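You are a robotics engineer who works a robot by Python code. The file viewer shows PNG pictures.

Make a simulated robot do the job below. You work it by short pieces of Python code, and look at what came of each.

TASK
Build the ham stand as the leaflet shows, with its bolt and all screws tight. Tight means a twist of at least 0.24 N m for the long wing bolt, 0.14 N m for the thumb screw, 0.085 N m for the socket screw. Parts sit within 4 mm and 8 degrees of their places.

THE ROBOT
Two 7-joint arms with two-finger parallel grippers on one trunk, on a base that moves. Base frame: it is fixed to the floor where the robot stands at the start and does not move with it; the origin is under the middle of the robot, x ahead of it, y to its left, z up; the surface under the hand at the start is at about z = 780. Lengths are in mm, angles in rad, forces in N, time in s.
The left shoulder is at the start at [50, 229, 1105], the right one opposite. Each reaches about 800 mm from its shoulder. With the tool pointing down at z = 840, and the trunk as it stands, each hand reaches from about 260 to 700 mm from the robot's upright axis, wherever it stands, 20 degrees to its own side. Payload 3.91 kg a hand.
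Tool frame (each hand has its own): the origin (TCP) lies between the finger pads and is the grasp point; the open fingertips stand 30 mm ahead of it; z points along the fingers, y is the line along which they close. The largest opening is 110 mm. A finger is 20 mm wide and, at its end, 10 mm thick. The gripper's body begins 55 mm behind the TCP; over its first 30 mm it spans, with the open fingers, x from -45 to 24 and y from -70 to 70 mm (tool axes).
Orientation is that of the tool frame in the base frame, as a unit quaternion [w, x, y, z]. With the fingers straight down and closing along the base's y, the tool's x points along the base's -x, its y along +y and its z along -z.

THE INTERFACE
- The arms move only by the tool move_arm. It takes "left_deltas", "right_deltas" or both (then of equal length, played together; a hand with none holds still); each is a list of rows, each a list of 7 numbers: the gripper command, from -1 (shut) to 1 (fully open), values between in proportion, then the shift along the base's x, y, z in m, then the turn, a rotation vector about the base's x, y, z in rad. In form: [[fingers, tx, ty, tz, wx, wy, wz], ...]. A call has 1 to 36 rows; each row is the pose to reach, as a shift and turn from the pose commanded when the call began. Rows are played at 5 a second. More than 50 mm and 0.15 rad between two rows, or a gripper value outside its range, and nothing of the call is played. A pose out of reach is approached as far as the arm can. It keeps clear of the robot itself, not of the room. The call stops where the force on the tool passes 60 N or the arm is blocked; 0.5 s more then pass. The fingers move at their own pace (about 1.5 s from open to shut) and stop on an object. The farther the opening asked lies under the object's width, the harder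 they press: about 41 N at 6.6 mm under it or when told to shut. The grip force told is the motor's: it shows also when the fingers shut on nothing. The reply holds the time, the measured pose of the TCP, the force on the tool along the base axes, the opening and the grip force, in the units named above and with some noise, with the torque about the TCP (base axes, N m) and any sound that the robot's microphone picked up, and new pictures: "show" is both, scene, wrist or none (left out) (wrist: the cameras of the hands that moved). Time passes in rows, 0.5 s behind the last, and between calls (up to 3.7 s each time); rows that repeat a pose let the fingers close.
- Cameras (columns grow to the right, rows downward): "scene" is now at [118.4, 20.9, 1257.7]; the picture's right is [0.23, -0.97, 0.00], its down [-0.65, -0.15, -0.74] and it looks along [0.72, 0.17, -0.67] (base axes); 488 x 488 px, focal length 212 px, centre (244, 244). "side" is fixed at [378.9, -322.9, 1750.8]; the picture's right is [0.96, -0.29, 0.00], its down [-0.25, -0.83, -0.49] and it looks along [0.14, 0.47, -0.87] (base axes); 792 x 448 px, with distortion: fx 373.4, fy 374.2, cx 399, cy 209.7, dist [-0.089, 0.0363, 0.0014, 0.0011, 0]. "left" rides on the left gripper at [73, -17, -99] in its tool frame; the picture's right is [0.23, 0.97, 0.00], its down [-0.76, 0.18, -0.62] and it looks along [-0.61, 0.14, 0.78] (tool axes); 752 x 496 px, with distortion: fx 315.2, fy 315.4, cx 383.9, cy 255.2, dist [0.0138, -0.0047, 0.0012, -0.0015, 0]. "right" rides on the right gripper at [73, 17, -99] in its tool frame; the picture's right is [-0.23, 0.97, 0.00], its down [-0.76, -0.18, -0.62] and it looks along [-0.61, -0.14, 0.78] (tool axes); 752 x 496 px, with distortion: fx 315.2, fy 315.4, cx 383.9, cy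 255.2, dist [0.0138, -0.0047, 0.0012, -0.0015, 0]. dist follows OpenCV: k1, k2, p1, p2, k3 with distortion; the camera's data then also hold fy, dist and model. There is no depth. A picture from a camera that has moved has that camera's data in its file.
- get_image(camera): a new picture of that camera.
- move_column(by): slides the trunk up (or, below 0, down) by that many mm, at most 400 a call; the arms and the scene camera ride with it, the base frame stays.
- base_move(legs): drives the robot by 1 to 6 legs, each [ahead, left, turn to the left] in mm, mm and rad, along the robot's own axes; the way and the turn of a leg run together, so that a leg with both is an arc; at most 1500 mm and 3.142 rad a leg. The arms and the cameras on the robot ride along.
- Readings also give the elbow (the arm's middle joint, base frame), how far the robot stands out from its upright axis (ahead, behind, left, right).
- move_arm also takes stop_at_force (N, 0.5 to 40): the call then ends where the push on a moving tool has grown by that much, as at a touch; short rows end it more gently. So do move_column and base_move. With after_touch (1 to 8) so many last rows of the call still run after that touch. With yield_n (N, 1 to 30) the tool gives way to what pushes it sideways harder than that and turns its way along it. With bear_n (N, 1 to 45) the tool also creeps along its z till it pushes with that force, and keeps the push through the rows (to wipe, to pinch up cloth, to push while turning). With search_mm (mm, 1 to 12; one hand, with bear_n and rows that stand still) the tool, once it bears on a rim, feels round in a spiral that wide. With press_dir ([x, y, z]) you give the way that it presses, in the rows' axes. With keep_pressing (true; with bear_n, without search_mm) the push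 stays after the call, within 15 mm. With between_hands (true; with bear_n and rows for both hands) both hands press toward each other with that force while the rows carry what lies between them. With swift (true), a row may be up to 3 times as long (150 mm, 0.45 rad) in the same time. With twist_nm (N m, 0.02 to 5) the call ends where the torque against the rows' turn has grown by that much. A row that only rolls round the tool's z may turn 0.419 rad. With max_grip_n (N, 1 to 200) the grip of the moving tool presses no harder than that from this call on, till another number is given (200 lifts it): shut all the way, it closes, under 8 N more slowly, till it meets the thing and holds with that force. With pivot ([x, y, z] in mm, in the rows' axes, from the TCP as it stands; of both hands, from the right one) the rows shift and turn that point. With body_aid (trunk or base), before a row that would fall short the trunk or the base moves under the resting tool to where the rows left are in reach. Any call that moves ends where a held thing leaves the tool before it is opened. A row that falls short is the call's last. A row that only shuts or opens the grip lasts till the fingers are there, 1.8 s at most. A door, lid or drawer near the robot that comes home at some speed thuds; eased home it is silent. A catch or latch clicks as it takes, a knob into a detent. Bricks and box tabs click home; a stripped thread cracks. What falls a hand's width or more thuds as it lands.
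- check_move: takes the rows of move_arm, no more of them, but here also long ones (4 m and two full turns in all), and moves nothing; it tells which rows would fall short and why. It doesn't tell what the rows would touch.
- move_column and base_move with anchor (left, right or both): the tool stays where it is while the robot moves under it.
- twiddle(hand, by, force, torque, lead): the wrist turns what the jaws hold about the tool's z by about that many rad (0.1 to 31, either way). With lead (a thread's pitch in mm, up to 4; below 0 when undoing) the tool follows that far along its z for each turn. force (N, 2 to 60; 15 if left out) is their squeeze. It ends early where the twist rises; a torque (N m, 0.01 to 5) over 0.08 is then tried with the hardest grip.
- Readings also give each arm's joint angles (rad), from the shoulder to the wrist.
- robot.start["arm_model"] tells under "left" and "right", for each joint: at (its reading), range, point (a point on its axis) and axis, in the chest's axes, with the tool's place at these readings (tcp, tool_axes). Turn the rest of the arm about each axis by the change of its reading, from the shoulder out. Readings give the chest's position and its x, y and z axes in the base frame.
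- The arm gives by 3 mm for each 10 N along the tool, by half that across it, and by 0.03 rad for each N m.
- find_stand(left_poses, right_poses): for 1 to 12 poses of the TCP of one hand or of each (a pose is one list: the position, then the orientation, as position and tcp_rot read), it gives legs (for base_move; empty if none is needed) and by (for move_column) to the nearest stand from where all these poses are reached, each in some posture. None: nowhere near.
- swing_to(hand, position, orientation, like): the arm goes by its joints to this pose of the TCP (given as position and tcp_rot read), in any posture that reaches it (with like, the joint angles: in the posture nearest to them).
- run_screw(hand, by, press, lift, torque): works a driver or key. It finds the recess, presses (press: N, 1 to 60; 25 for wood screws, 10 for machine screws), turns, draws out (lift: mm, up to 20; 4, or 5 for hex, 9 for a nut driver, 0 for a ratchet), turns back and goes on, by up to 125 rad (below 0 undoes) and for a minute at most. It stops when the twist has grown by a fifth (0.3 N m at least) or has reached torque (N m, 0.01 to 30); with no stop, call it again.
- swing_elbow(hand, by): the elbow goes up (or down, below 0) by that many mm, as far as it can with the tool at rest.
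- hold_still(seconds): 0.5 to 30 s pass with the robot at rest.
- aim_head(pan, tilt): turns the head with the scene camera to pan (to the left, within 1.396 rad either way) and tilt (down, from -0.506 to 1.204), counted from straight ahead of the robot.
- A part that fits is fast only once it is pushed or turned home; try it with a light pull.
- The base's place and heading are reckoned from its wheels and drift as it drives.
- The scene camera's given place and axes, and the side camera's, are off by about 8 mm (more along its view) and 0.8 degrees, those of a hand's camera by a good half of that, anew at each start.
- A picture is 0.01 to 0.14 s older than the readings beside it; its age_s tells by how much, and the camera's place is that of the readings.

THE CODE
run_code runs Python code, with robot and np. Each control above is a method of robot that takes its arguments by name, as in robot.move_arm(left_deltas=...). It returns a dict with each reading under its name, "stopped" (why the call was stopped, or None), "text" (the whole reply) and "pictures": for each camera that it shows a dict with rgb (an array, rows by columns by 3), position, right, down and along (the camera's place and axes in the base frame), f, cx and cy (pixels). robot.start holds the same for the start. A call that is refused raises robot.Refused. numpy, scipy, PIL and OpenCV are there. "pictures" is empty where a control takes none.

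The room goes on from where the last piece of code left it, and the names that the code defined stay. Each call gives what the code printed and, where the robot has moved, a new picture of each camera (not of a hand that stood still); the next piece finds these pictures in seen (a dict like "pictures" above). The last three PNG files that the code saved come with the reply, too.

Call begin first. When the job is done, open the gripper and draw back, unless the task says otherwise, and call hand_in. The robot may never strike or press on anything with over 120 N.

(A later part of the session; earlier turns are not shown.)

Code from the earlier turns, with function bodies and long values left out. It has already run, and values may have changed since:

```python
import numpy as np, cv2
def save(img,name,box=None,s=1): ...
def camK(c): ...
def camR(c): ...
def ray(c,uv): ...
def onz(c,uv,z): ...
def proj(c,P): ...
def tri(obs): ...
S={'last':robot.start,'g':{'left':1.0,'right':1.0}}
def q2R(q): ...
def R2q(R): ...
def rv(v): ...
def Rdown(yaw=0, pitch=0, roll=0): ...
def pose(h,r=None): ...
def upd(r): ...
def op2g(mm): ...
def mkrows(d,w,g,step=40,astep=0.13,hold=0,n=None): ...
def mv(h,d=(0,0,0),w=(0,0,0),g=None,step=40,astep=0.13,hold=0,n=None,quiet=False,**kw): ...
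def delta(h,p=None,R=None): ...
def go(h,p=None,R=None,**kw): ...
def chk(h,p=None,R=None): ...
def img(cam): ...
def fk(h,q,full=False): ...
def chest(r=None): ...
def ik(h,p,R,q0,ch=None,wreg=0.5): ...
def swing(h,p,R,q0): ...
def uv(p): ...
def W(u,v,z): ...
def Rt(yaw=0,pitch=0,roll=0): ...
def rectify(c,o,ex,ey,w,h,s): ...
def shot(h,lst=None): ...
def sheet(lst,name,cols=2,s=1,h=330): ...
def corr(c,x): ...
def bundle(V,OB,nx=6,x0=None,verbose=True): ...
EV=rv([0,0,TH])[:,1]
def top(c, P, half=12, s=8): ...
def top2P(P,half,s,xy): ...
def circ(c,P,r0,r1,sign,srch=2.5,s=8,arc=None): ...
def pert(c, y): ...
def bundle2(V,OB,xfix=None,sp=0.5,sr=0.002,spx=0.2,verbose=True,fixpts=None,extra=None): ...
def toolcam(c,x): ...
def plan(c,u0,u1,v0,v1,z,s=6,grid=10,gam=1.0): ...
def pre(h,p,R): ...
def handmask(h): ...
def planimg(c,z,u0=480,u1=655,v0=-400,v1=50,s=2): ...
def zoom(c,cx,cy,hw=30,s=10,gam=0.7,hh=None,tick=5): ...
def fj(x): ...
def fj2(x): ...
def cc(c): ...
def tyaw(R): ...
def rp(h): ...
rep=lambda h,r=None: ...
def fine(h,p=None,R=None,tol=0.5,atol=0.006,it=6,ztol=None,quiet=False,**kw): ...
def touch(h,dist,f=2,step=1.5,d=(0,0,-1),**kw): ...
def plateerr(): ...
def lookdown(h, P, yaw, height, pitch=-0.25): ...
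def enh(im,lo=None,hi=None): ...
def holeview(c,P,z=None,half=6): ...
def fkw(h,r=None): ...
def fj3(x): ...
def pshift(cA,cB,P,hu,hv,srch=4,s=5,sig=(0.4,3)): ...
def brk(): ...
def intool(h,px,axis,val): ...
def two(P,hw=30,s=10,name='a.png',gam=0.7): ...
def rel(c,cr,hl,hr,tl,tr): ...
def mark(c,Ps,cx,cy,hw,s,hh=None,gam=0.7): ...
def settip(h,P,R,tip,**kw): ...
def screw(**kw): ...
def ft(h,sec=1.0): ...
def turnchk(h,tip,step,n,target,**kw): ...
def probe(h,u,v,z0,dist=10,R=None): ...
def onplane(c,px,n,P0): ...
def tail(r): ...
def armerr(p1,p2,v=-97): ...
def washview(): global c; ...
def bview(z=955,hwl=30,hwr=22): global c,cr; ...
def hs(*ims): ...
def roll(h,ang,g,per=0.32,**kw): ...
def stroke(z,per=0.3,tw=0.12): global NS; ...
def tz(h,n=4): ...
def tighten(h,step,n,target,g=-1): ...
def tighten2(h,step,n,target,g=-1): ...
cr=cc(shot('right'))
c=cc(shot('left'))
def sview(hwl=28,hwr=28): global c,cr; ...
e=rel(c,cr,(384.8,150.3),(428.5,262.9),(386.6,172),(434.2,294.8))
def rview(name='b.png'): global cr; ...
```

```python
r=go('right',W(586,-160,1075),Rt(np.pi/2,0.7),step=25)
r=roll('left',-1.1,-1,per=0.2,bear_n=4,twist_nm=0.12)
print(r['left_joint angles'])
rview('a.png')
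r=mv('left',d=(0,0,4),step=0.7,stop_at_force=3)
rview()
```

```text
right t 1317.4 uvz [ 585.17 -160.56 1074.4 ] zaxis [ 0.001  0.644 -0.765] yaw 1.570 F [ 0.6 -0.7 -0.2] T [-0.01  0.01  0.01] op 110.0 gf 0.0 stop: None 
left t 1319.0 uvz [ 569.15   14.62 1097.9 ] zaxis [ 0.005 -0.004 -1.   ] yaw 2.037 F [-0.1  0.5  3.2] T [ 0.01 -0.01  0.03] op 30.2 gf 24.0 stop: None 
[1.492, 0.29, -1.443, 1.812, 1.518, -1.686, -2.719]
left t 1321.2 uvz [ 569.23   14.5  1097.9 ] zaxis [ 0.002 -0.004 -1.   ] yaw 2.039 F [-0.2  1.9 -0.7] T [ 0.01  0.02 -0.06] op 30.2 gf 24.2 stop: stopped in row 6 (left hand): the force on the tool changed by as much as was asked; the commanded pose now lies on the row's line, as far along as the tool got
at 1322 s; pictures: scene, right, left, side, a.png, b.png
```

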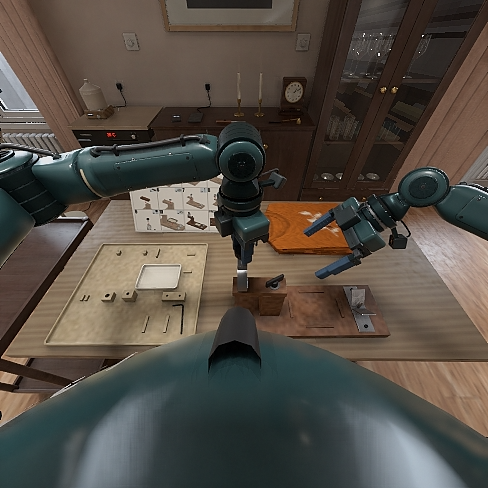

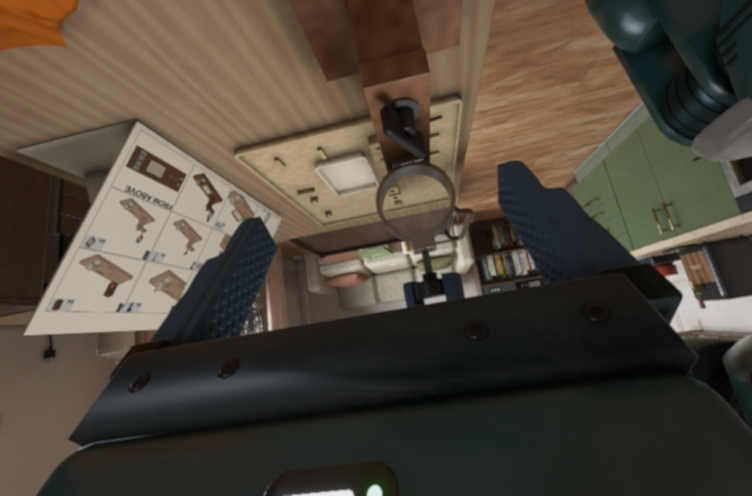

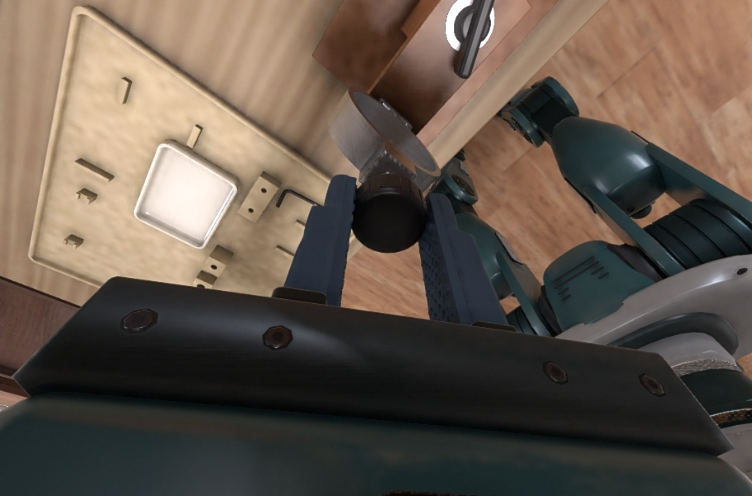

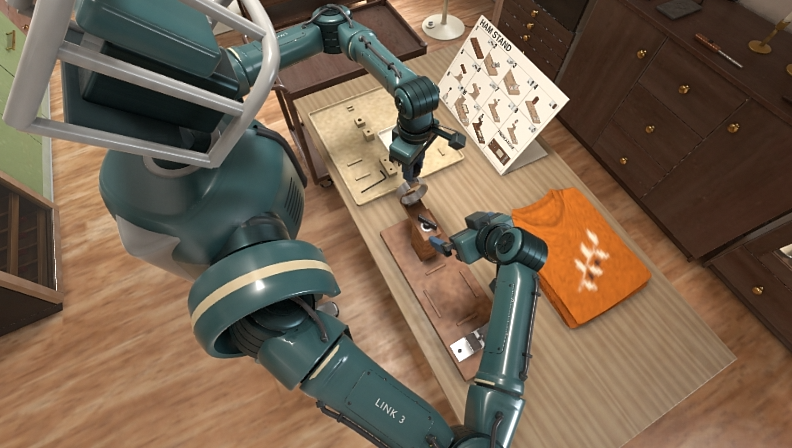

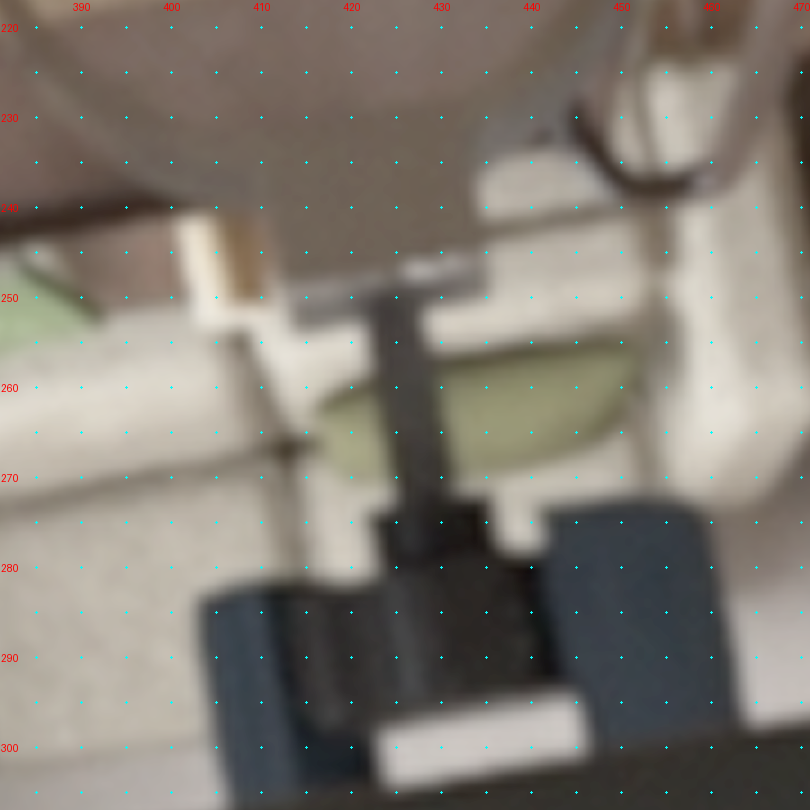

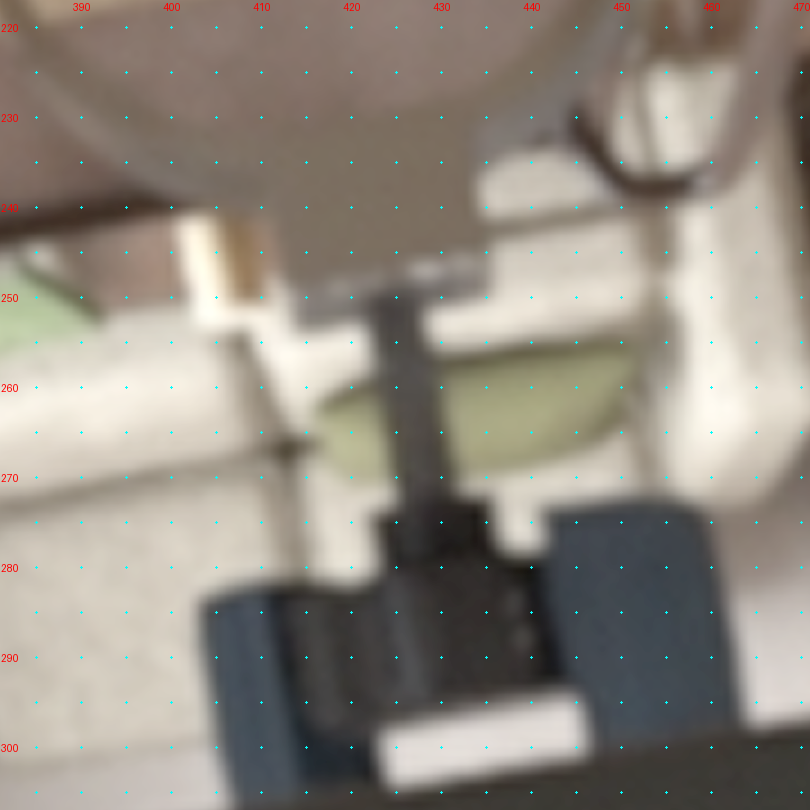

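```python
r=mv('left',d=(0,0,4),step=0.7,stop_at_force=3)
print(ft('left',0.5))
rview()
```

```text
left t 1322.8 uvz [ 569.25   14.6  1097.9 ] zaxis [ 0.002 -0.004 -1.   ] yaw 2.039 F [-0.8  0.2 -1. ] T [ 0.    0.   -0.03] op 30.2 gf 24.0 stop: stopped in row 3 (left hand): the force on the tool changed by as much as was asked; the commanded pose now lies on the row's line, as far along as the tool got 
(array([-0.215,  0.452,  0.2  ]), array([-0.006,  0.022, -0.05 ]))
at 1324 s; pictures: scene, side, b.png
```

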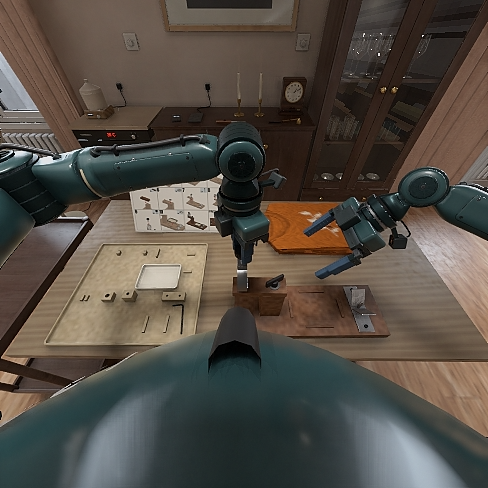

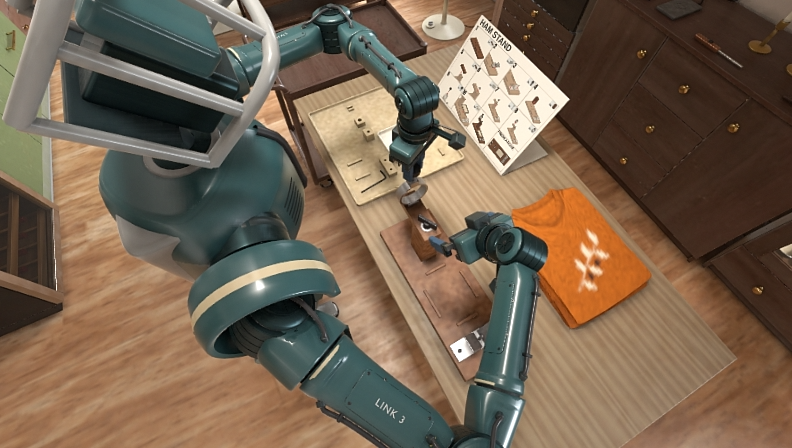

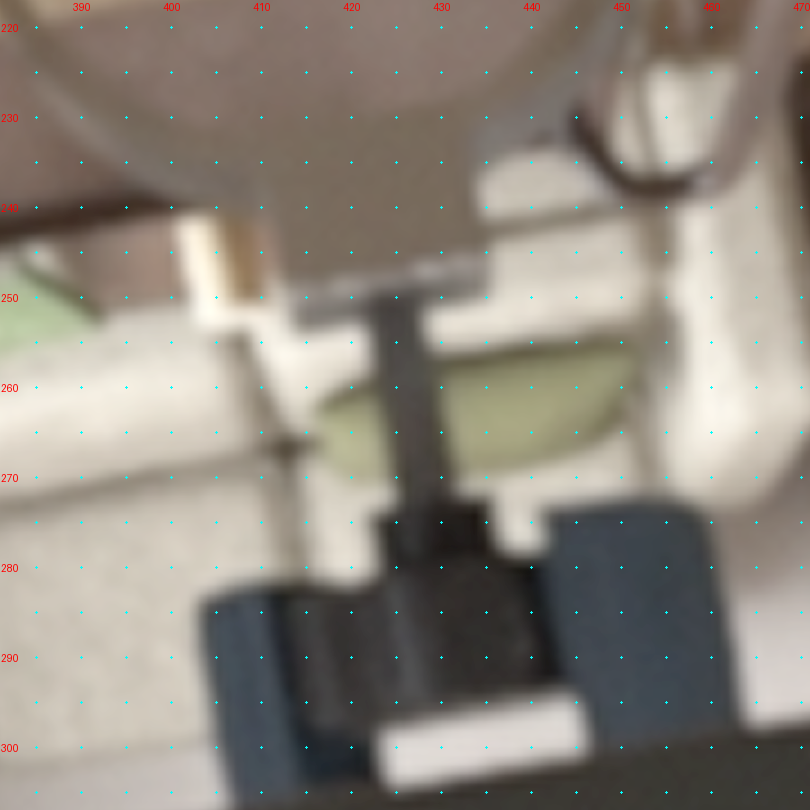

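```python
r=mv('left',g=op2g(42),hold=4)
r=roll('left',np.pi*0.9,op2g(42),per=0.35)
r=go('left',W(569,14.2,1098),Rt(-1.0,0))
r=robot.twiddle(hand='left',by=12.57,force=12,torque=0.08,lead=1.25); upd(r); rp('left'); print(r['text'][-500:])
rview()
```

```text
left t 1325.2 uvz [ 569.79   13.77 1097.8 ] zaxis [ 0.002 -0.004 -1.   ] yaw 2.039 F [0.3 0.4 0. ] T [ 0.01 -0.04 -0.03] op 42.2 gf 0.1 stop: None 
left t 1327.5 uvz [ 569.52   13.93 1097.7 ] zaxis [-0.003 -0.003 -1.   ] yaw -1.415 F [-0.3  0.2  0. ] T [0.02 0.02 0.  ] op 42.2 gf 0.0 stop: None 
left t 1328.6 uvz [ 568.19   14.92 1097.6 ] zaxis [ 0.001  0.002 -1.   ] yaw -1.001 F [ 0.6  0.3 -0.1] T [0.02 0.03 0.06] op 42.2 gf 0.0 stop: None 
left t 1370.6 uvz [ 569.5    14.34 1091.8 ] zaxis [-0.004  0.015 -1.   ] yaw 2.138 F [ 0.3 -0.8  0. ] T [-0.01  0.01  0.01] op 47.7 gf 0.0 stop: None 
t_wrist_torque: [-0.03, 0.02, -0.04]
right_opening: 110.0
right_gripper_force: 0.1
right_joint angles: [1.019, 1.096, -1.086, 1.969, 1.859, -1.166, -0.867]
right_elbow: [449.6, -399.3, 1201.0]
trunk travel left (down, up): [-492.0, 11.0]
robot x, y, heading: [174.4, 54.8, 0.187]
stands out: [480.0, 295.0, 345.0, 567.0]
chest position: [172.5, 53.0, 1273.2]
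chest axes: [[0.9826, 0.1856, 0.0], [-0.1856, 0.9826, 0.0], [0.0, 0.0, 1.0]]
head pan, tilt: [-0.002, 0.85]
fingers rolled: 12.566
strokes: 5
at 1371 s; pictures: scene, left, side, b.png
```

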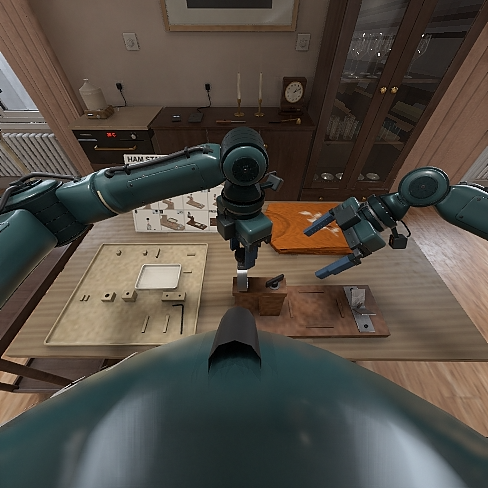

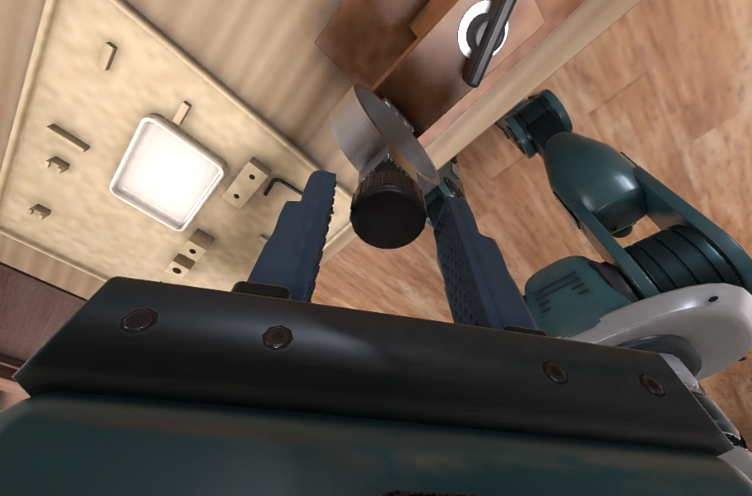

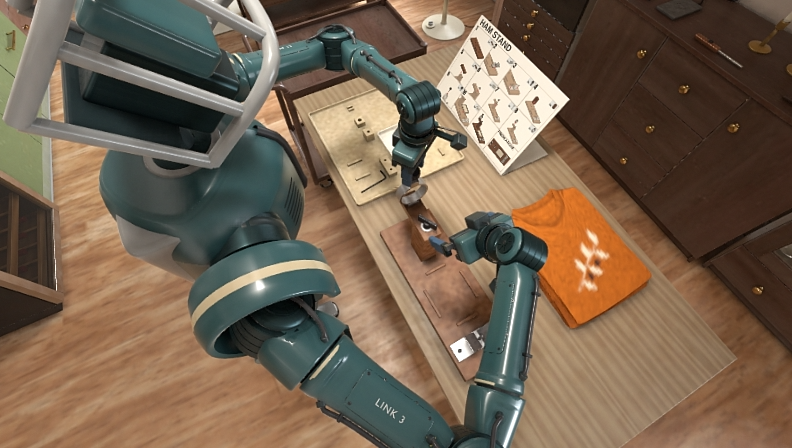

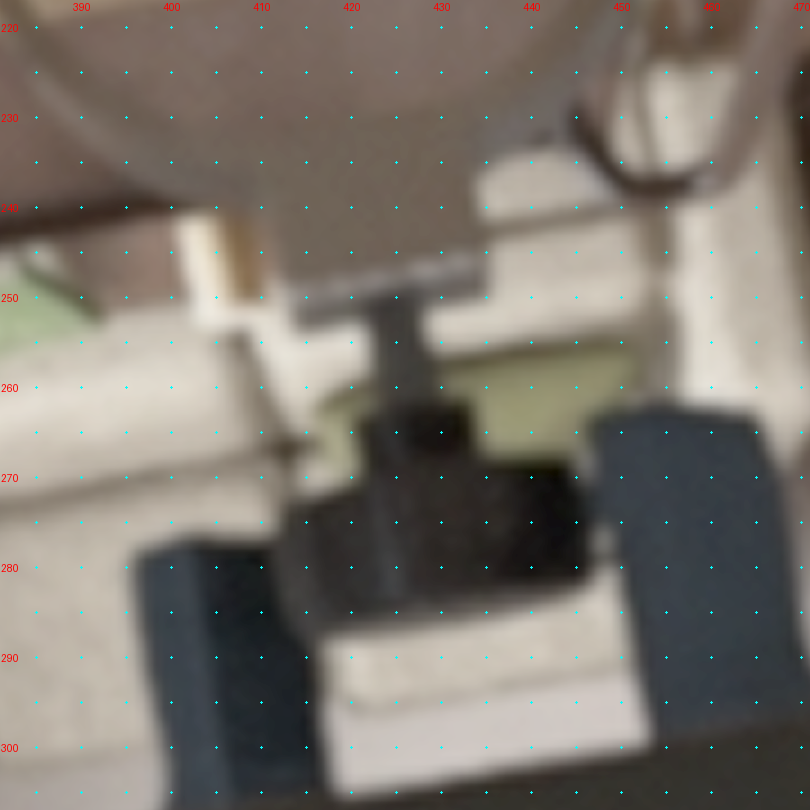

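```python
def kstroke(z,ang=4.4,y0=0.8,per=0.25,tw=0.08):
    G=op2g(44)
    mv('left',g=G,hold=4,quiet=True)
    q7=S['last']['left_joint angles'][6]
    back=(y0+1.52)-q7
    n=int(np.ceil(abs(back)/0.35))
    upd(robot.move_arm(left_deltas=[[G,0,0,0,0,0,back*(i+1)/n] for i in range(n)]))
    go('left',W(569,14.2,z),Rt(y0,0),quiet=True)
    r=mv('left',g=-1,hold=7,max_grip_n=15)
    r=roll('left',-ang,-1,per=per,bear_n=3,twist_nm=tw)
    return r
r=kstroke(1088.6)
rview('a.png')
if not r['stopped']:
    z=pose('left')[0][2]
    r=kstroke(z)
    rview()
```

```text
left t 1378.9 uvz [ 568.66   13.19 1087.5 ] zaxis [-0.003 -0.005 -1.   ] yaw 0.797 F [-0.1 -1.   0.2] T [ 0.02  0.03 -0.01] op 30.4 gf 11.7 stop: None 
left t 1383.0 uvz [ 569.07   13.72 1084.3 ] zaxis [ 0.002 -0.001 -1.   ] yaw 2.677 F [2.6 0.4 2.9] T [ 0.01 -0.11 -0.02] op 30.4 gf 11.8 stop: None 
left t 1391.1 uvz [ 569.62   14.42 1085.2 ] zaxis [-0.001 -0.004 -1.   ] yaw 0.799 F [ 0.5 -0.1  0.1] T [0.02 0.01 0.01] op 30.6 gf 11.8 stop: None 
left t 1395.2 uvz [ 568.3    13.46 1081.1 ] zaxis [-0.001  0.003 -1.   ] yaw 2.675 F [ 0.2 -1.1  2.9] T [ 0.02 -0.01  0.04] op 30.6 gf 12.7 stop: None
at 1396 s; pictures: scene, left, side, a.png, b.png
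```

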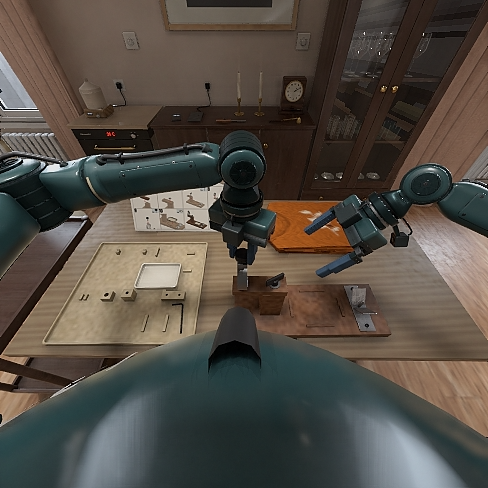

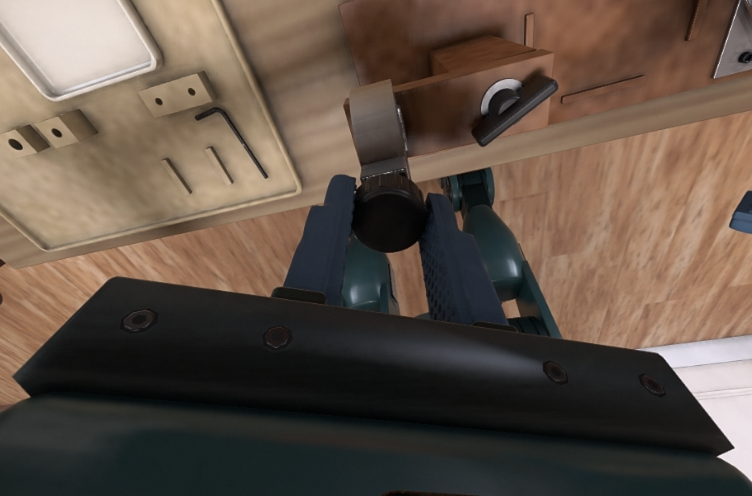

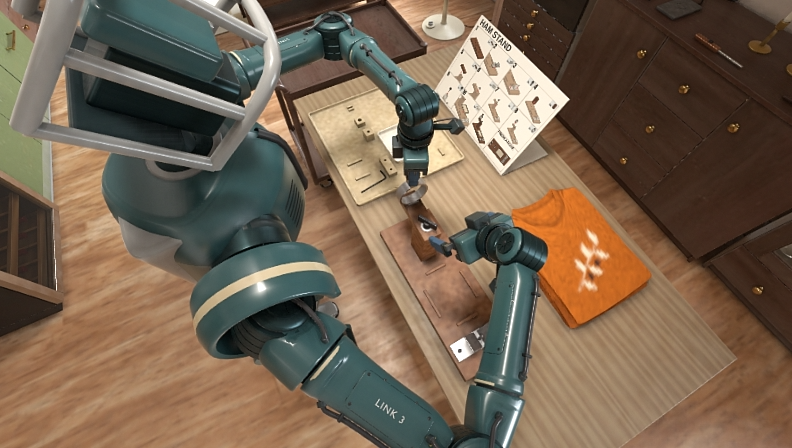

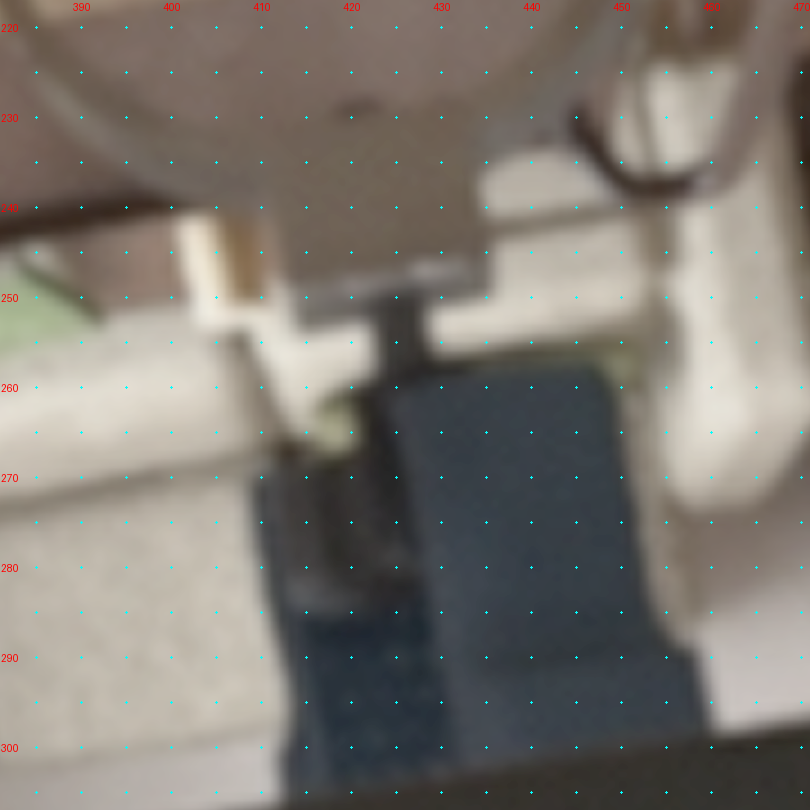

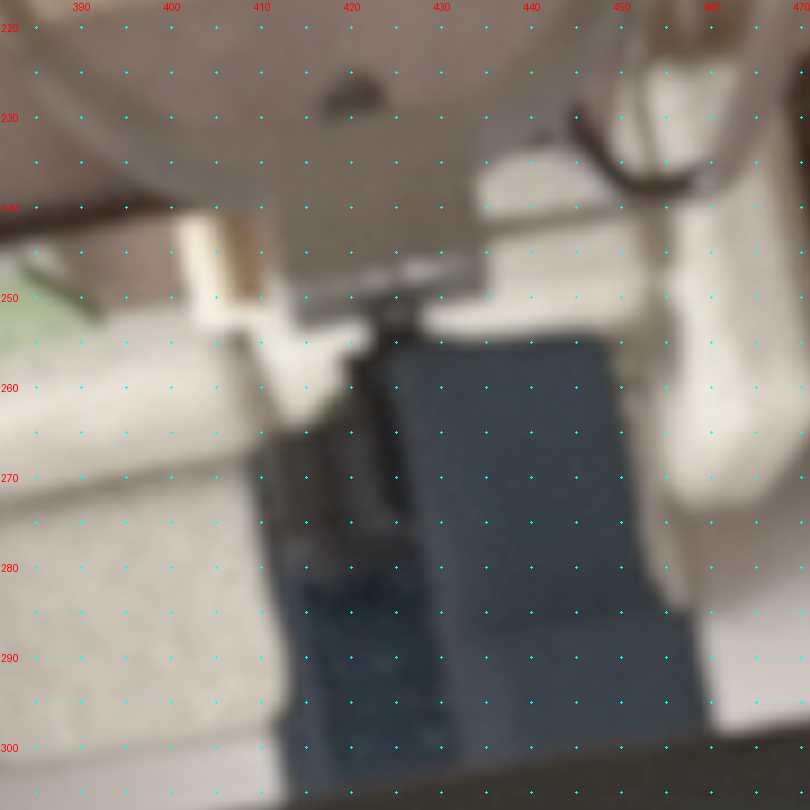

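```python
z=pose('left')[0][2]
r=kstroke(z,ang=4.2,per=0.13,tw=0.08)
rview('a.png')
if not r['stopped']:
    z=pose('left')[0][2]
    r=kstroke(z,ang=2.4,per=0.07,tw=0.08)
    rview()
```

```text
left t 1403.3 uvz [ 568.95   14.15 1080.9 ] zaxis [ 0.003 -0.003 -1.   ] yaw 0.803 F [-0.5  2.6  0.5] T [ 0.1  -0.01 -0.01] op 30.7 gf 12.2 stop: None 
left t 1410.4 uvz [ 568.77   13.78 1076.8 ] zaxis [-0.003  0.005 -1.   ] yaw 2.882 F [-1.3 -0.   2.8] T [-0.01  0.02  0.03] op 30.7 gf 12.6 stop: None 
left t 1418.5 uvz [ 569.11   14.42 1076.  ] zaxis [-0.001 -0.004 -1.   ] yaw 0.802 F [2.5 0.6 0.7] T [ 0.01  0.01 -0.02] op 30.6 gf 11.7 stop: None 
left t 1422.9 uvz [ 568.64   14.11 1074.4 ] zaxis [-0.001  0.003 -1.   ] yaw -0.431 F [0.6 1.2 1.5] T [ 0.03 -0.01 -0.01] op 30.8 gf 12.3 stop: stopped in row 19 (left hand): the torque grew by the amount asked; the commanded pose is now the measured one
at 1423 s; pictures: scene, left, side, a.png, b.png
```

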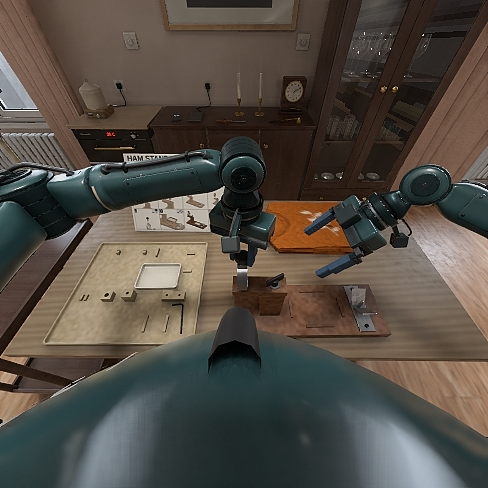

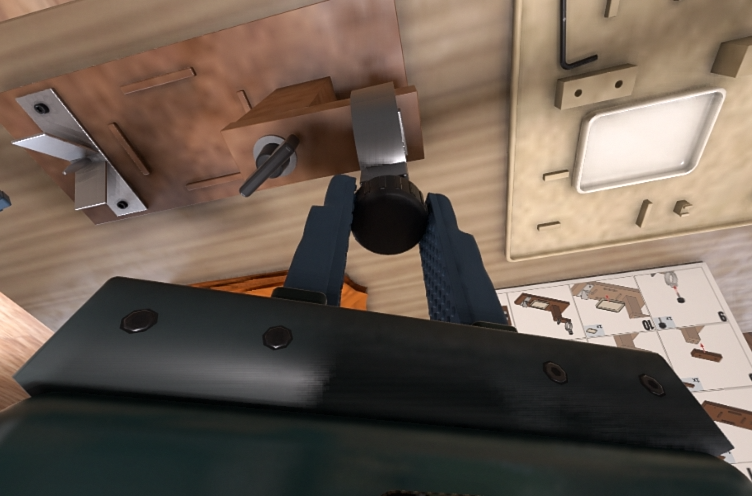

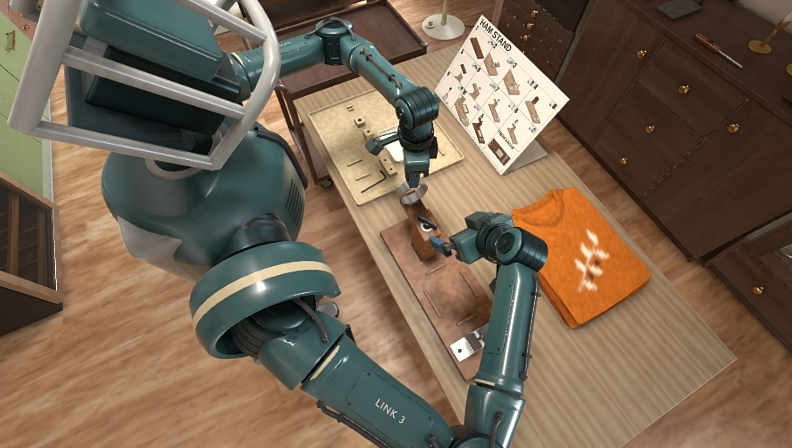

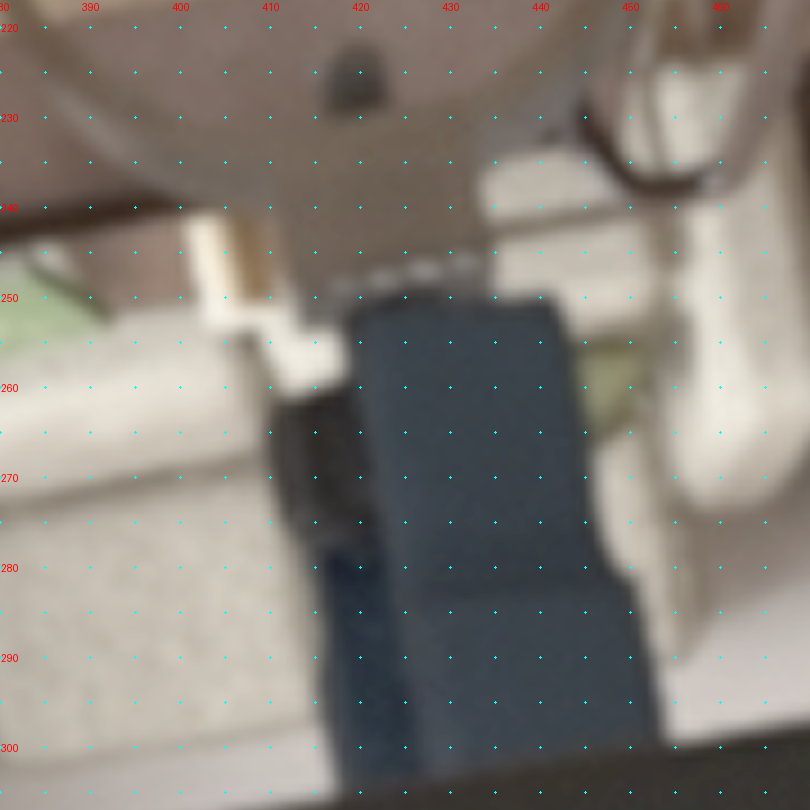

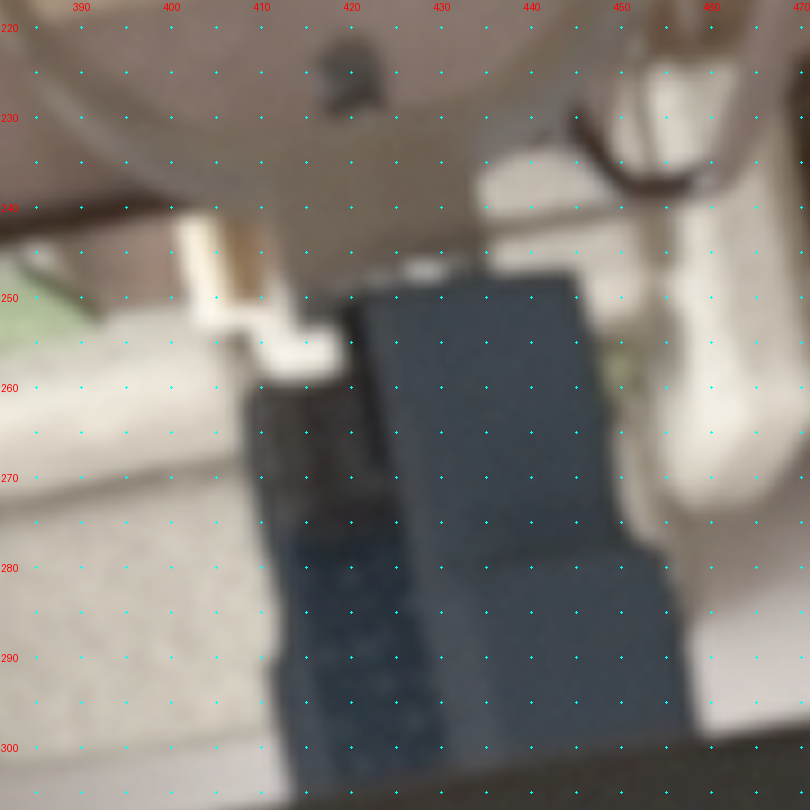

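```python
r=mv('left',g=-1,hold=5,max_grip_n=200)
def tighten3(h,step,n,target,g=-1,k=3):
    out=[]
    for i in range(n):
        r=robot.move_arm(**{h+'_deltas':[[g,0,0,0,0,0,-step*(j+1)/3] for j in range(3)]}); upd(r)
        t0=r[h+'_wrist_torque'][2]
        p,R=pose(h)[:2]
        print('yaw %.3f Tz %.2f F %s op %.1f'%(tyaw(R),t0,r[h+'_ft_force'],r[h+'_opening']), [l for l in (r['text']).split('\n') if 'sound' in l.lower() or 'crack' in l.lower()])
        out.append(t0)
        if (len(out)>=k and np.mean(out[-k:])>=target) or t0>target*1.35: break
    return out
o=tighten3('left',0.06,14,0.20)
rview()
```

```text
left t 1424.6 uvz [ 568.66   14.21 1074.4 ] zaxis [-0.001  0.003 -1.   ] yaw -0.431 F [-0.7 -0.4  0.3] T [ 0.01 -0.02  0.02] op 30.2 gf 39.2 stop: None 
yaw -0.485 Tz 0.15 F [0.3, -0.2, 0.0] op 30.2 []
yaw -0.544 Tz 0.20 F [0.3, 0.8, 0.0] op 30.2 []
yaw -0.599 Tz 0.19 F [0.7, -0.5, -0.4] op 30.2 []
yaw -0.662 Tz 0.25 F [1.3, -2.8, -0.2] op 30.2 []
at 1428 s; pictures: scene, left, side, b.png
```

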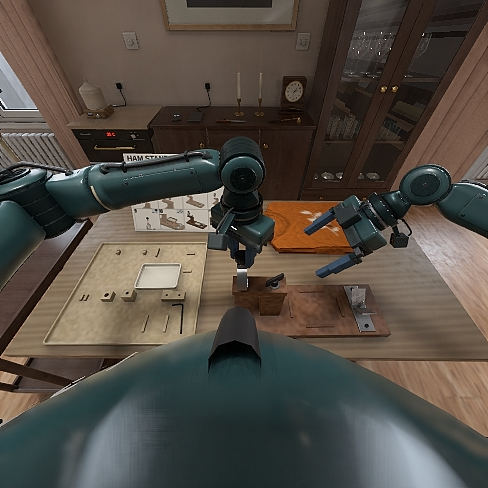

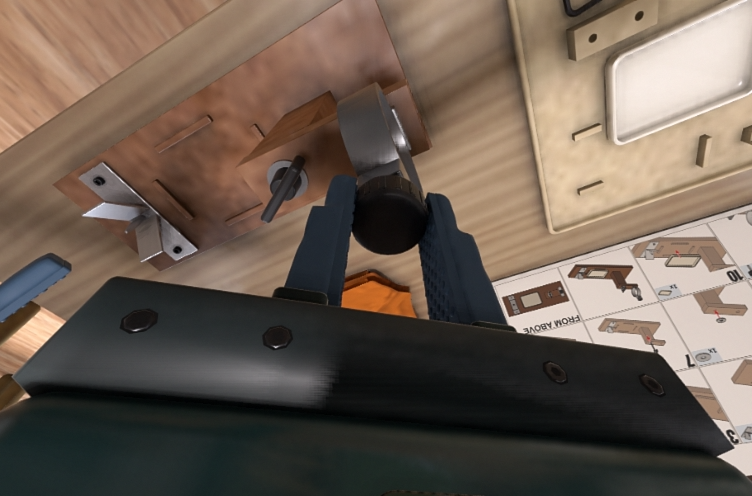

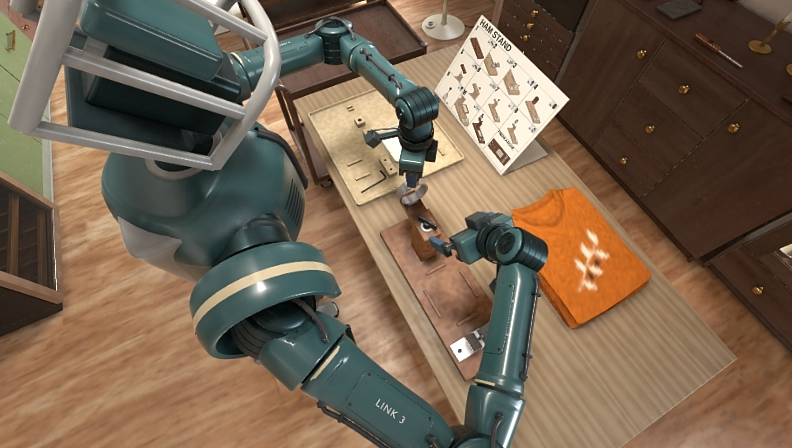

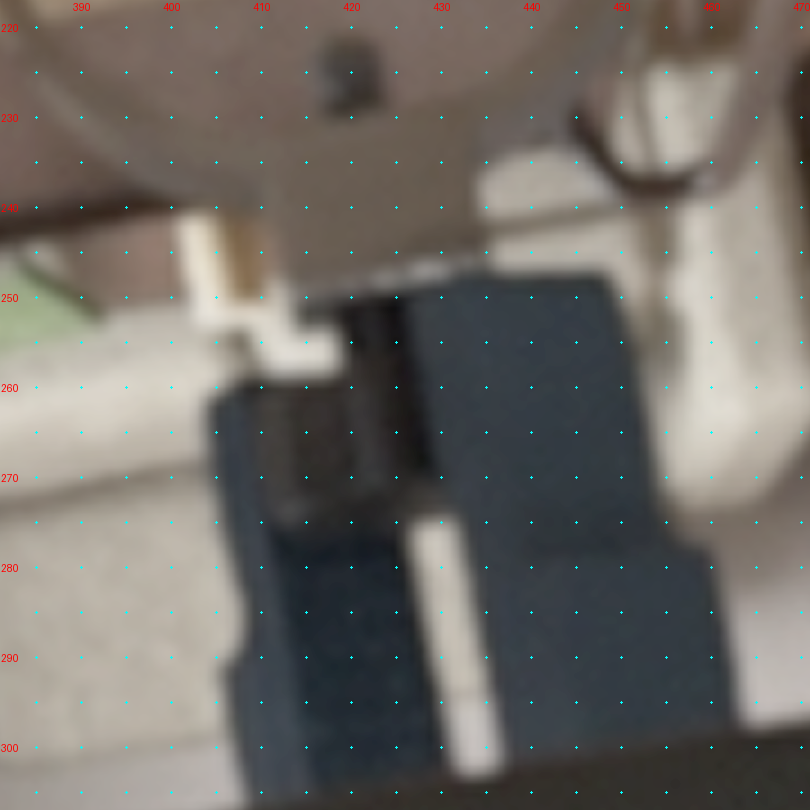

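```python
r=mv('left',g=op2g(50),hold=5)
r=mv('left',d=(0,0,50))
rview()
r=go('right',W(560,-330,1090),Rt(1.0,0.3),step=30)
r=go('left',W(680,250,1080),Rt(0,0),g=1,step=35)
r=go('left',W(720,315,930),Rt(0,0),step=35)
l1=cc(shot('left'))
save(plan(l1,625,770,215,395,800,s=5.5),'a.png')
```

```text
left t 1430.2 uvz [ 568.92   15.48 1076.  ] zaxis [ 0.  0. -1.] yaw -0.672 F [-0.2 -0.7 -0.5] T [-0.02 -0.03 -0.03] op 49.9 gf 0.0 stop: None 
left t 1431.1 uvz [ 570.44   13.95 1127.4 ] zaxis [ 0.002 -0.001 -1.   ] yaw -0.672 F [-0.  -0.1  0.2] T [ 0.03 -0.01  0.  ] op 49.9 gf 0.0 stop: None 
right t 1433.3 uvz [ 557.91 -326.75 1089.7 ] zaxis [ 0.166  0.252 -0.953] yaw 0.999 F [ 0.3 -1.2 -0.4] T [-0.03 -0.04 -0.01] op 110.0 gf 0.0 stop: None 
left t 1435.3 uvz [ 680.42  251.94 1078.2 ] zaxis [ 0.004 -0.    -1.   ] yaw 0.000 F [0.1 0.4 0.1] T [-0.04 -0.01  0.01] op 110.1 gf 0.1 stop: None 
left t 1436.9 uvz [719.32 310.48 931.9 ] zaxis [-0.002  0.    -1.   ] yaw 0.002 F [-0.2  0.5 -0.4] T [-0.05 -0.04 -0.02] op 110.1 gf 0.1 stop: None
at 1437 s; pictures: scene, right, left, side, b.png, a.png
```

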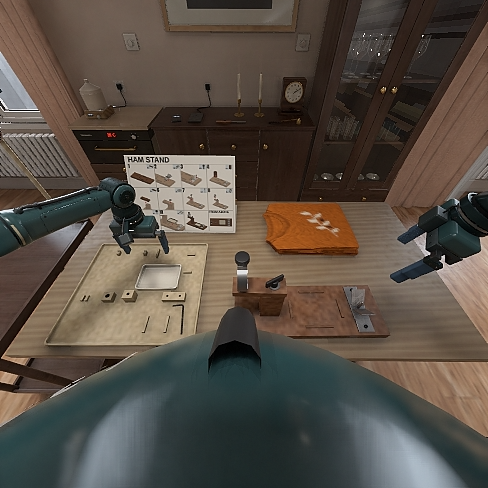

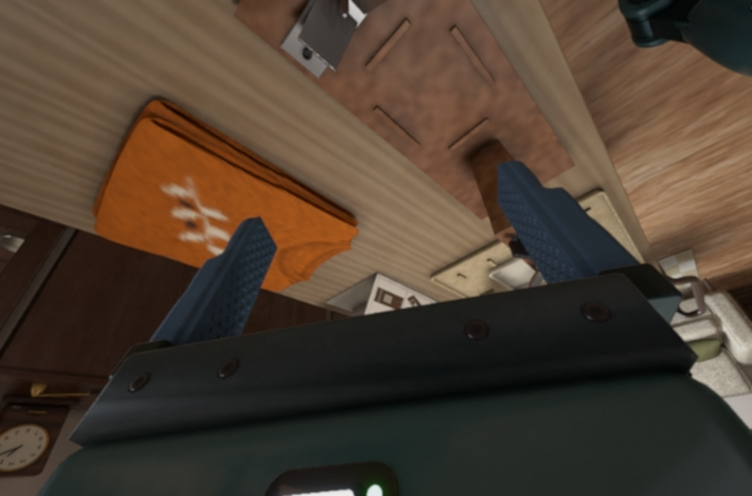

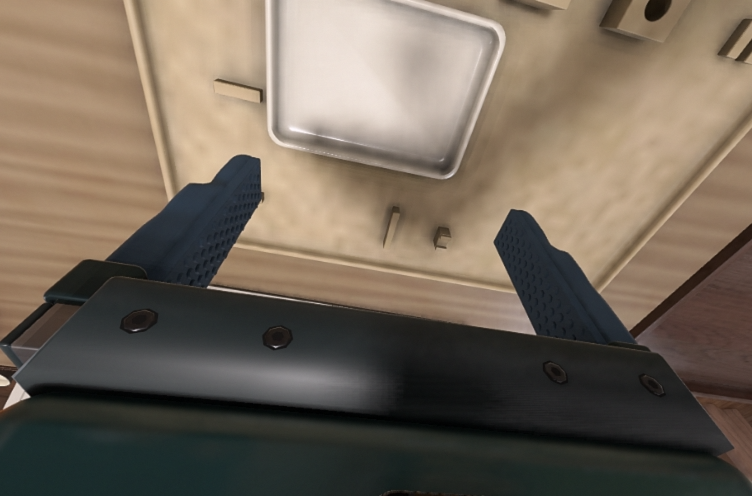

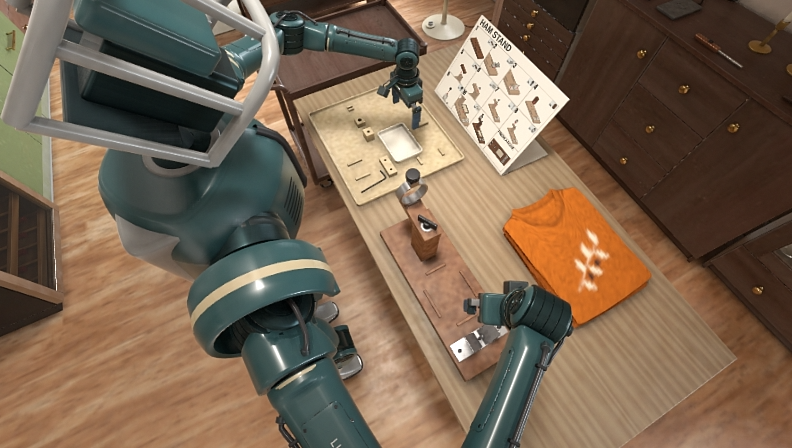

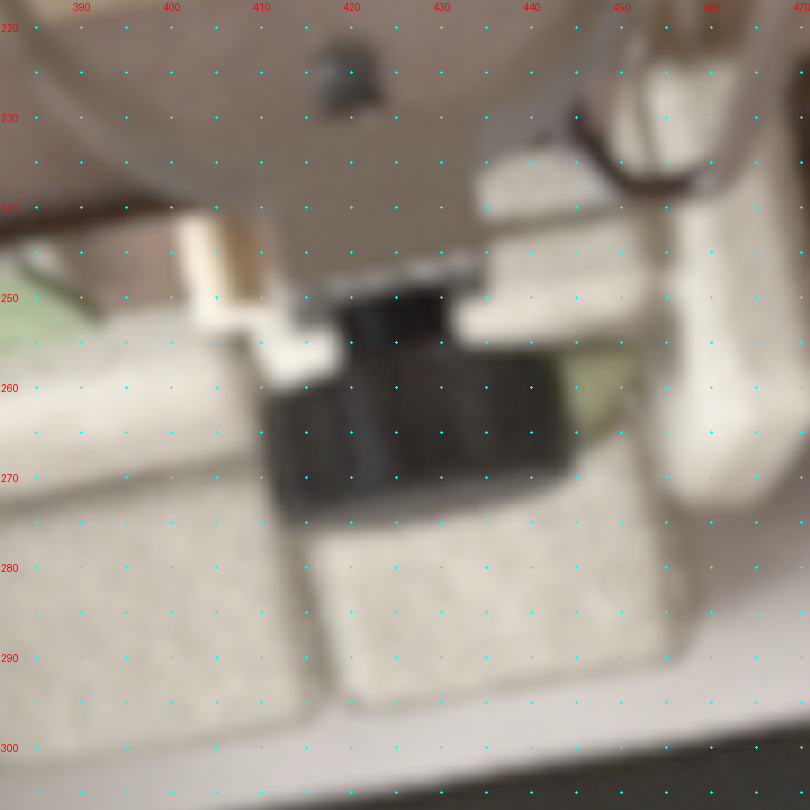

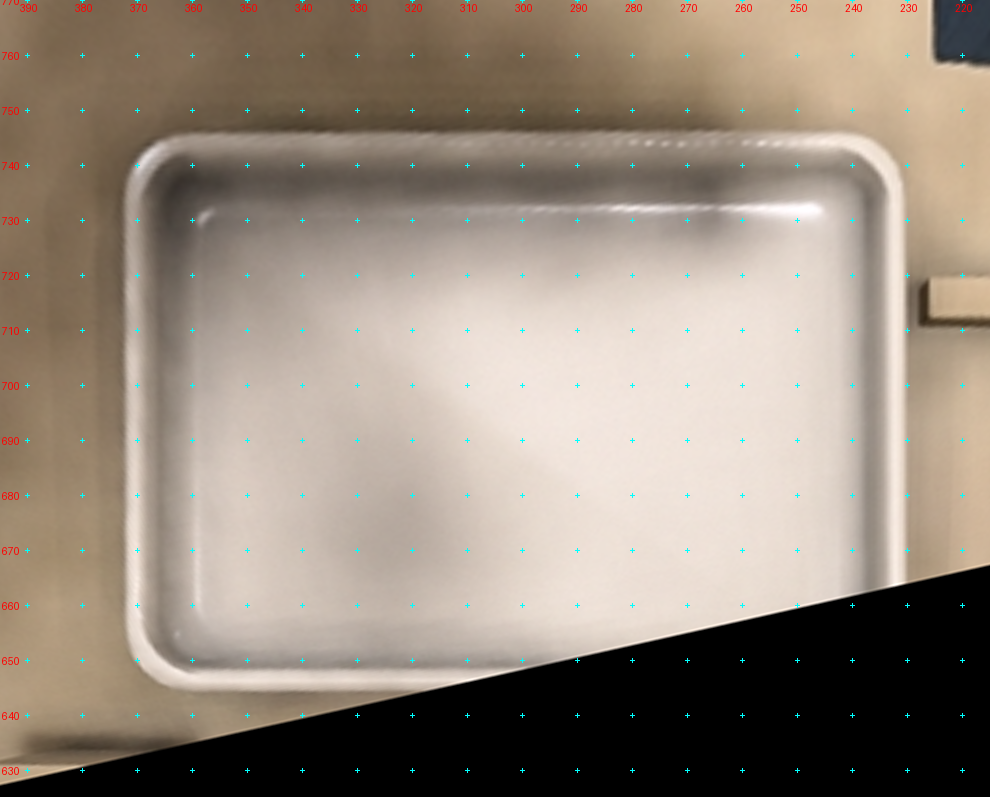

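```python
r=go('left',W(640,302,885),Rt(0,0),step=35)
l2=cc(shot('left'))
r=go('right',W(575,-215,960),Rt(0,0),step=35)
r1=cc(shot('right'))
r=go('right',W(520,-215,905),Rt(0,0),step=35)
r2=cc(shot('right'))
save(plan(l2,625,770,215,395,800,s=5.5),'a.png')
save(plan(r1,490,650,-310,-105,807.3,s=5,gam=0.7),'b.png')
save(plan(r2,490,650,-310,-105,807.3,s=5,gam=0.7),'c.png')
print(uv(l1['position']),uv(l2['position']),uv(r1['position']),uv(r2['position']))
```

```text
left t 1438.6 uvz [640.72 304.27 885.4 ] zaxis [ 0.     0.002 -1.   ] yaw 0.004 F [-0.1 -0.4  0.3] T [-0.04 -0.03  0.01] op 110.1 gf 0.1 stop: None 
right t 1441.3 uvz [ 574.43 -217.05  960.7 ] zaxis [-0.006 -0.003 -1.   ] yaw 0.000 F [-0.3  0.1  1. ] T [ 0.01  0.01 -0.04] op 110.0 gf 0.1 stop: None 
right t 1442.7 uvz [ 519.19 -213.71  904.5 ] zaxis [-0.002  0.004 -1.   ] yaw 0.002 F [0.1 0.1 0.4] T [-0.03 -0.    0.01] op 110.0 gf 0.0 stop: None 
[ 651.03   294.815 1029.778] [572.404 286.98  983.072] [ 500.02  -198.656 1062.51 ] [ 444.591 -195.8   1007.026]
at 1443 s; pictures: scene, right, left, side, a.png, b.png, c.png
```

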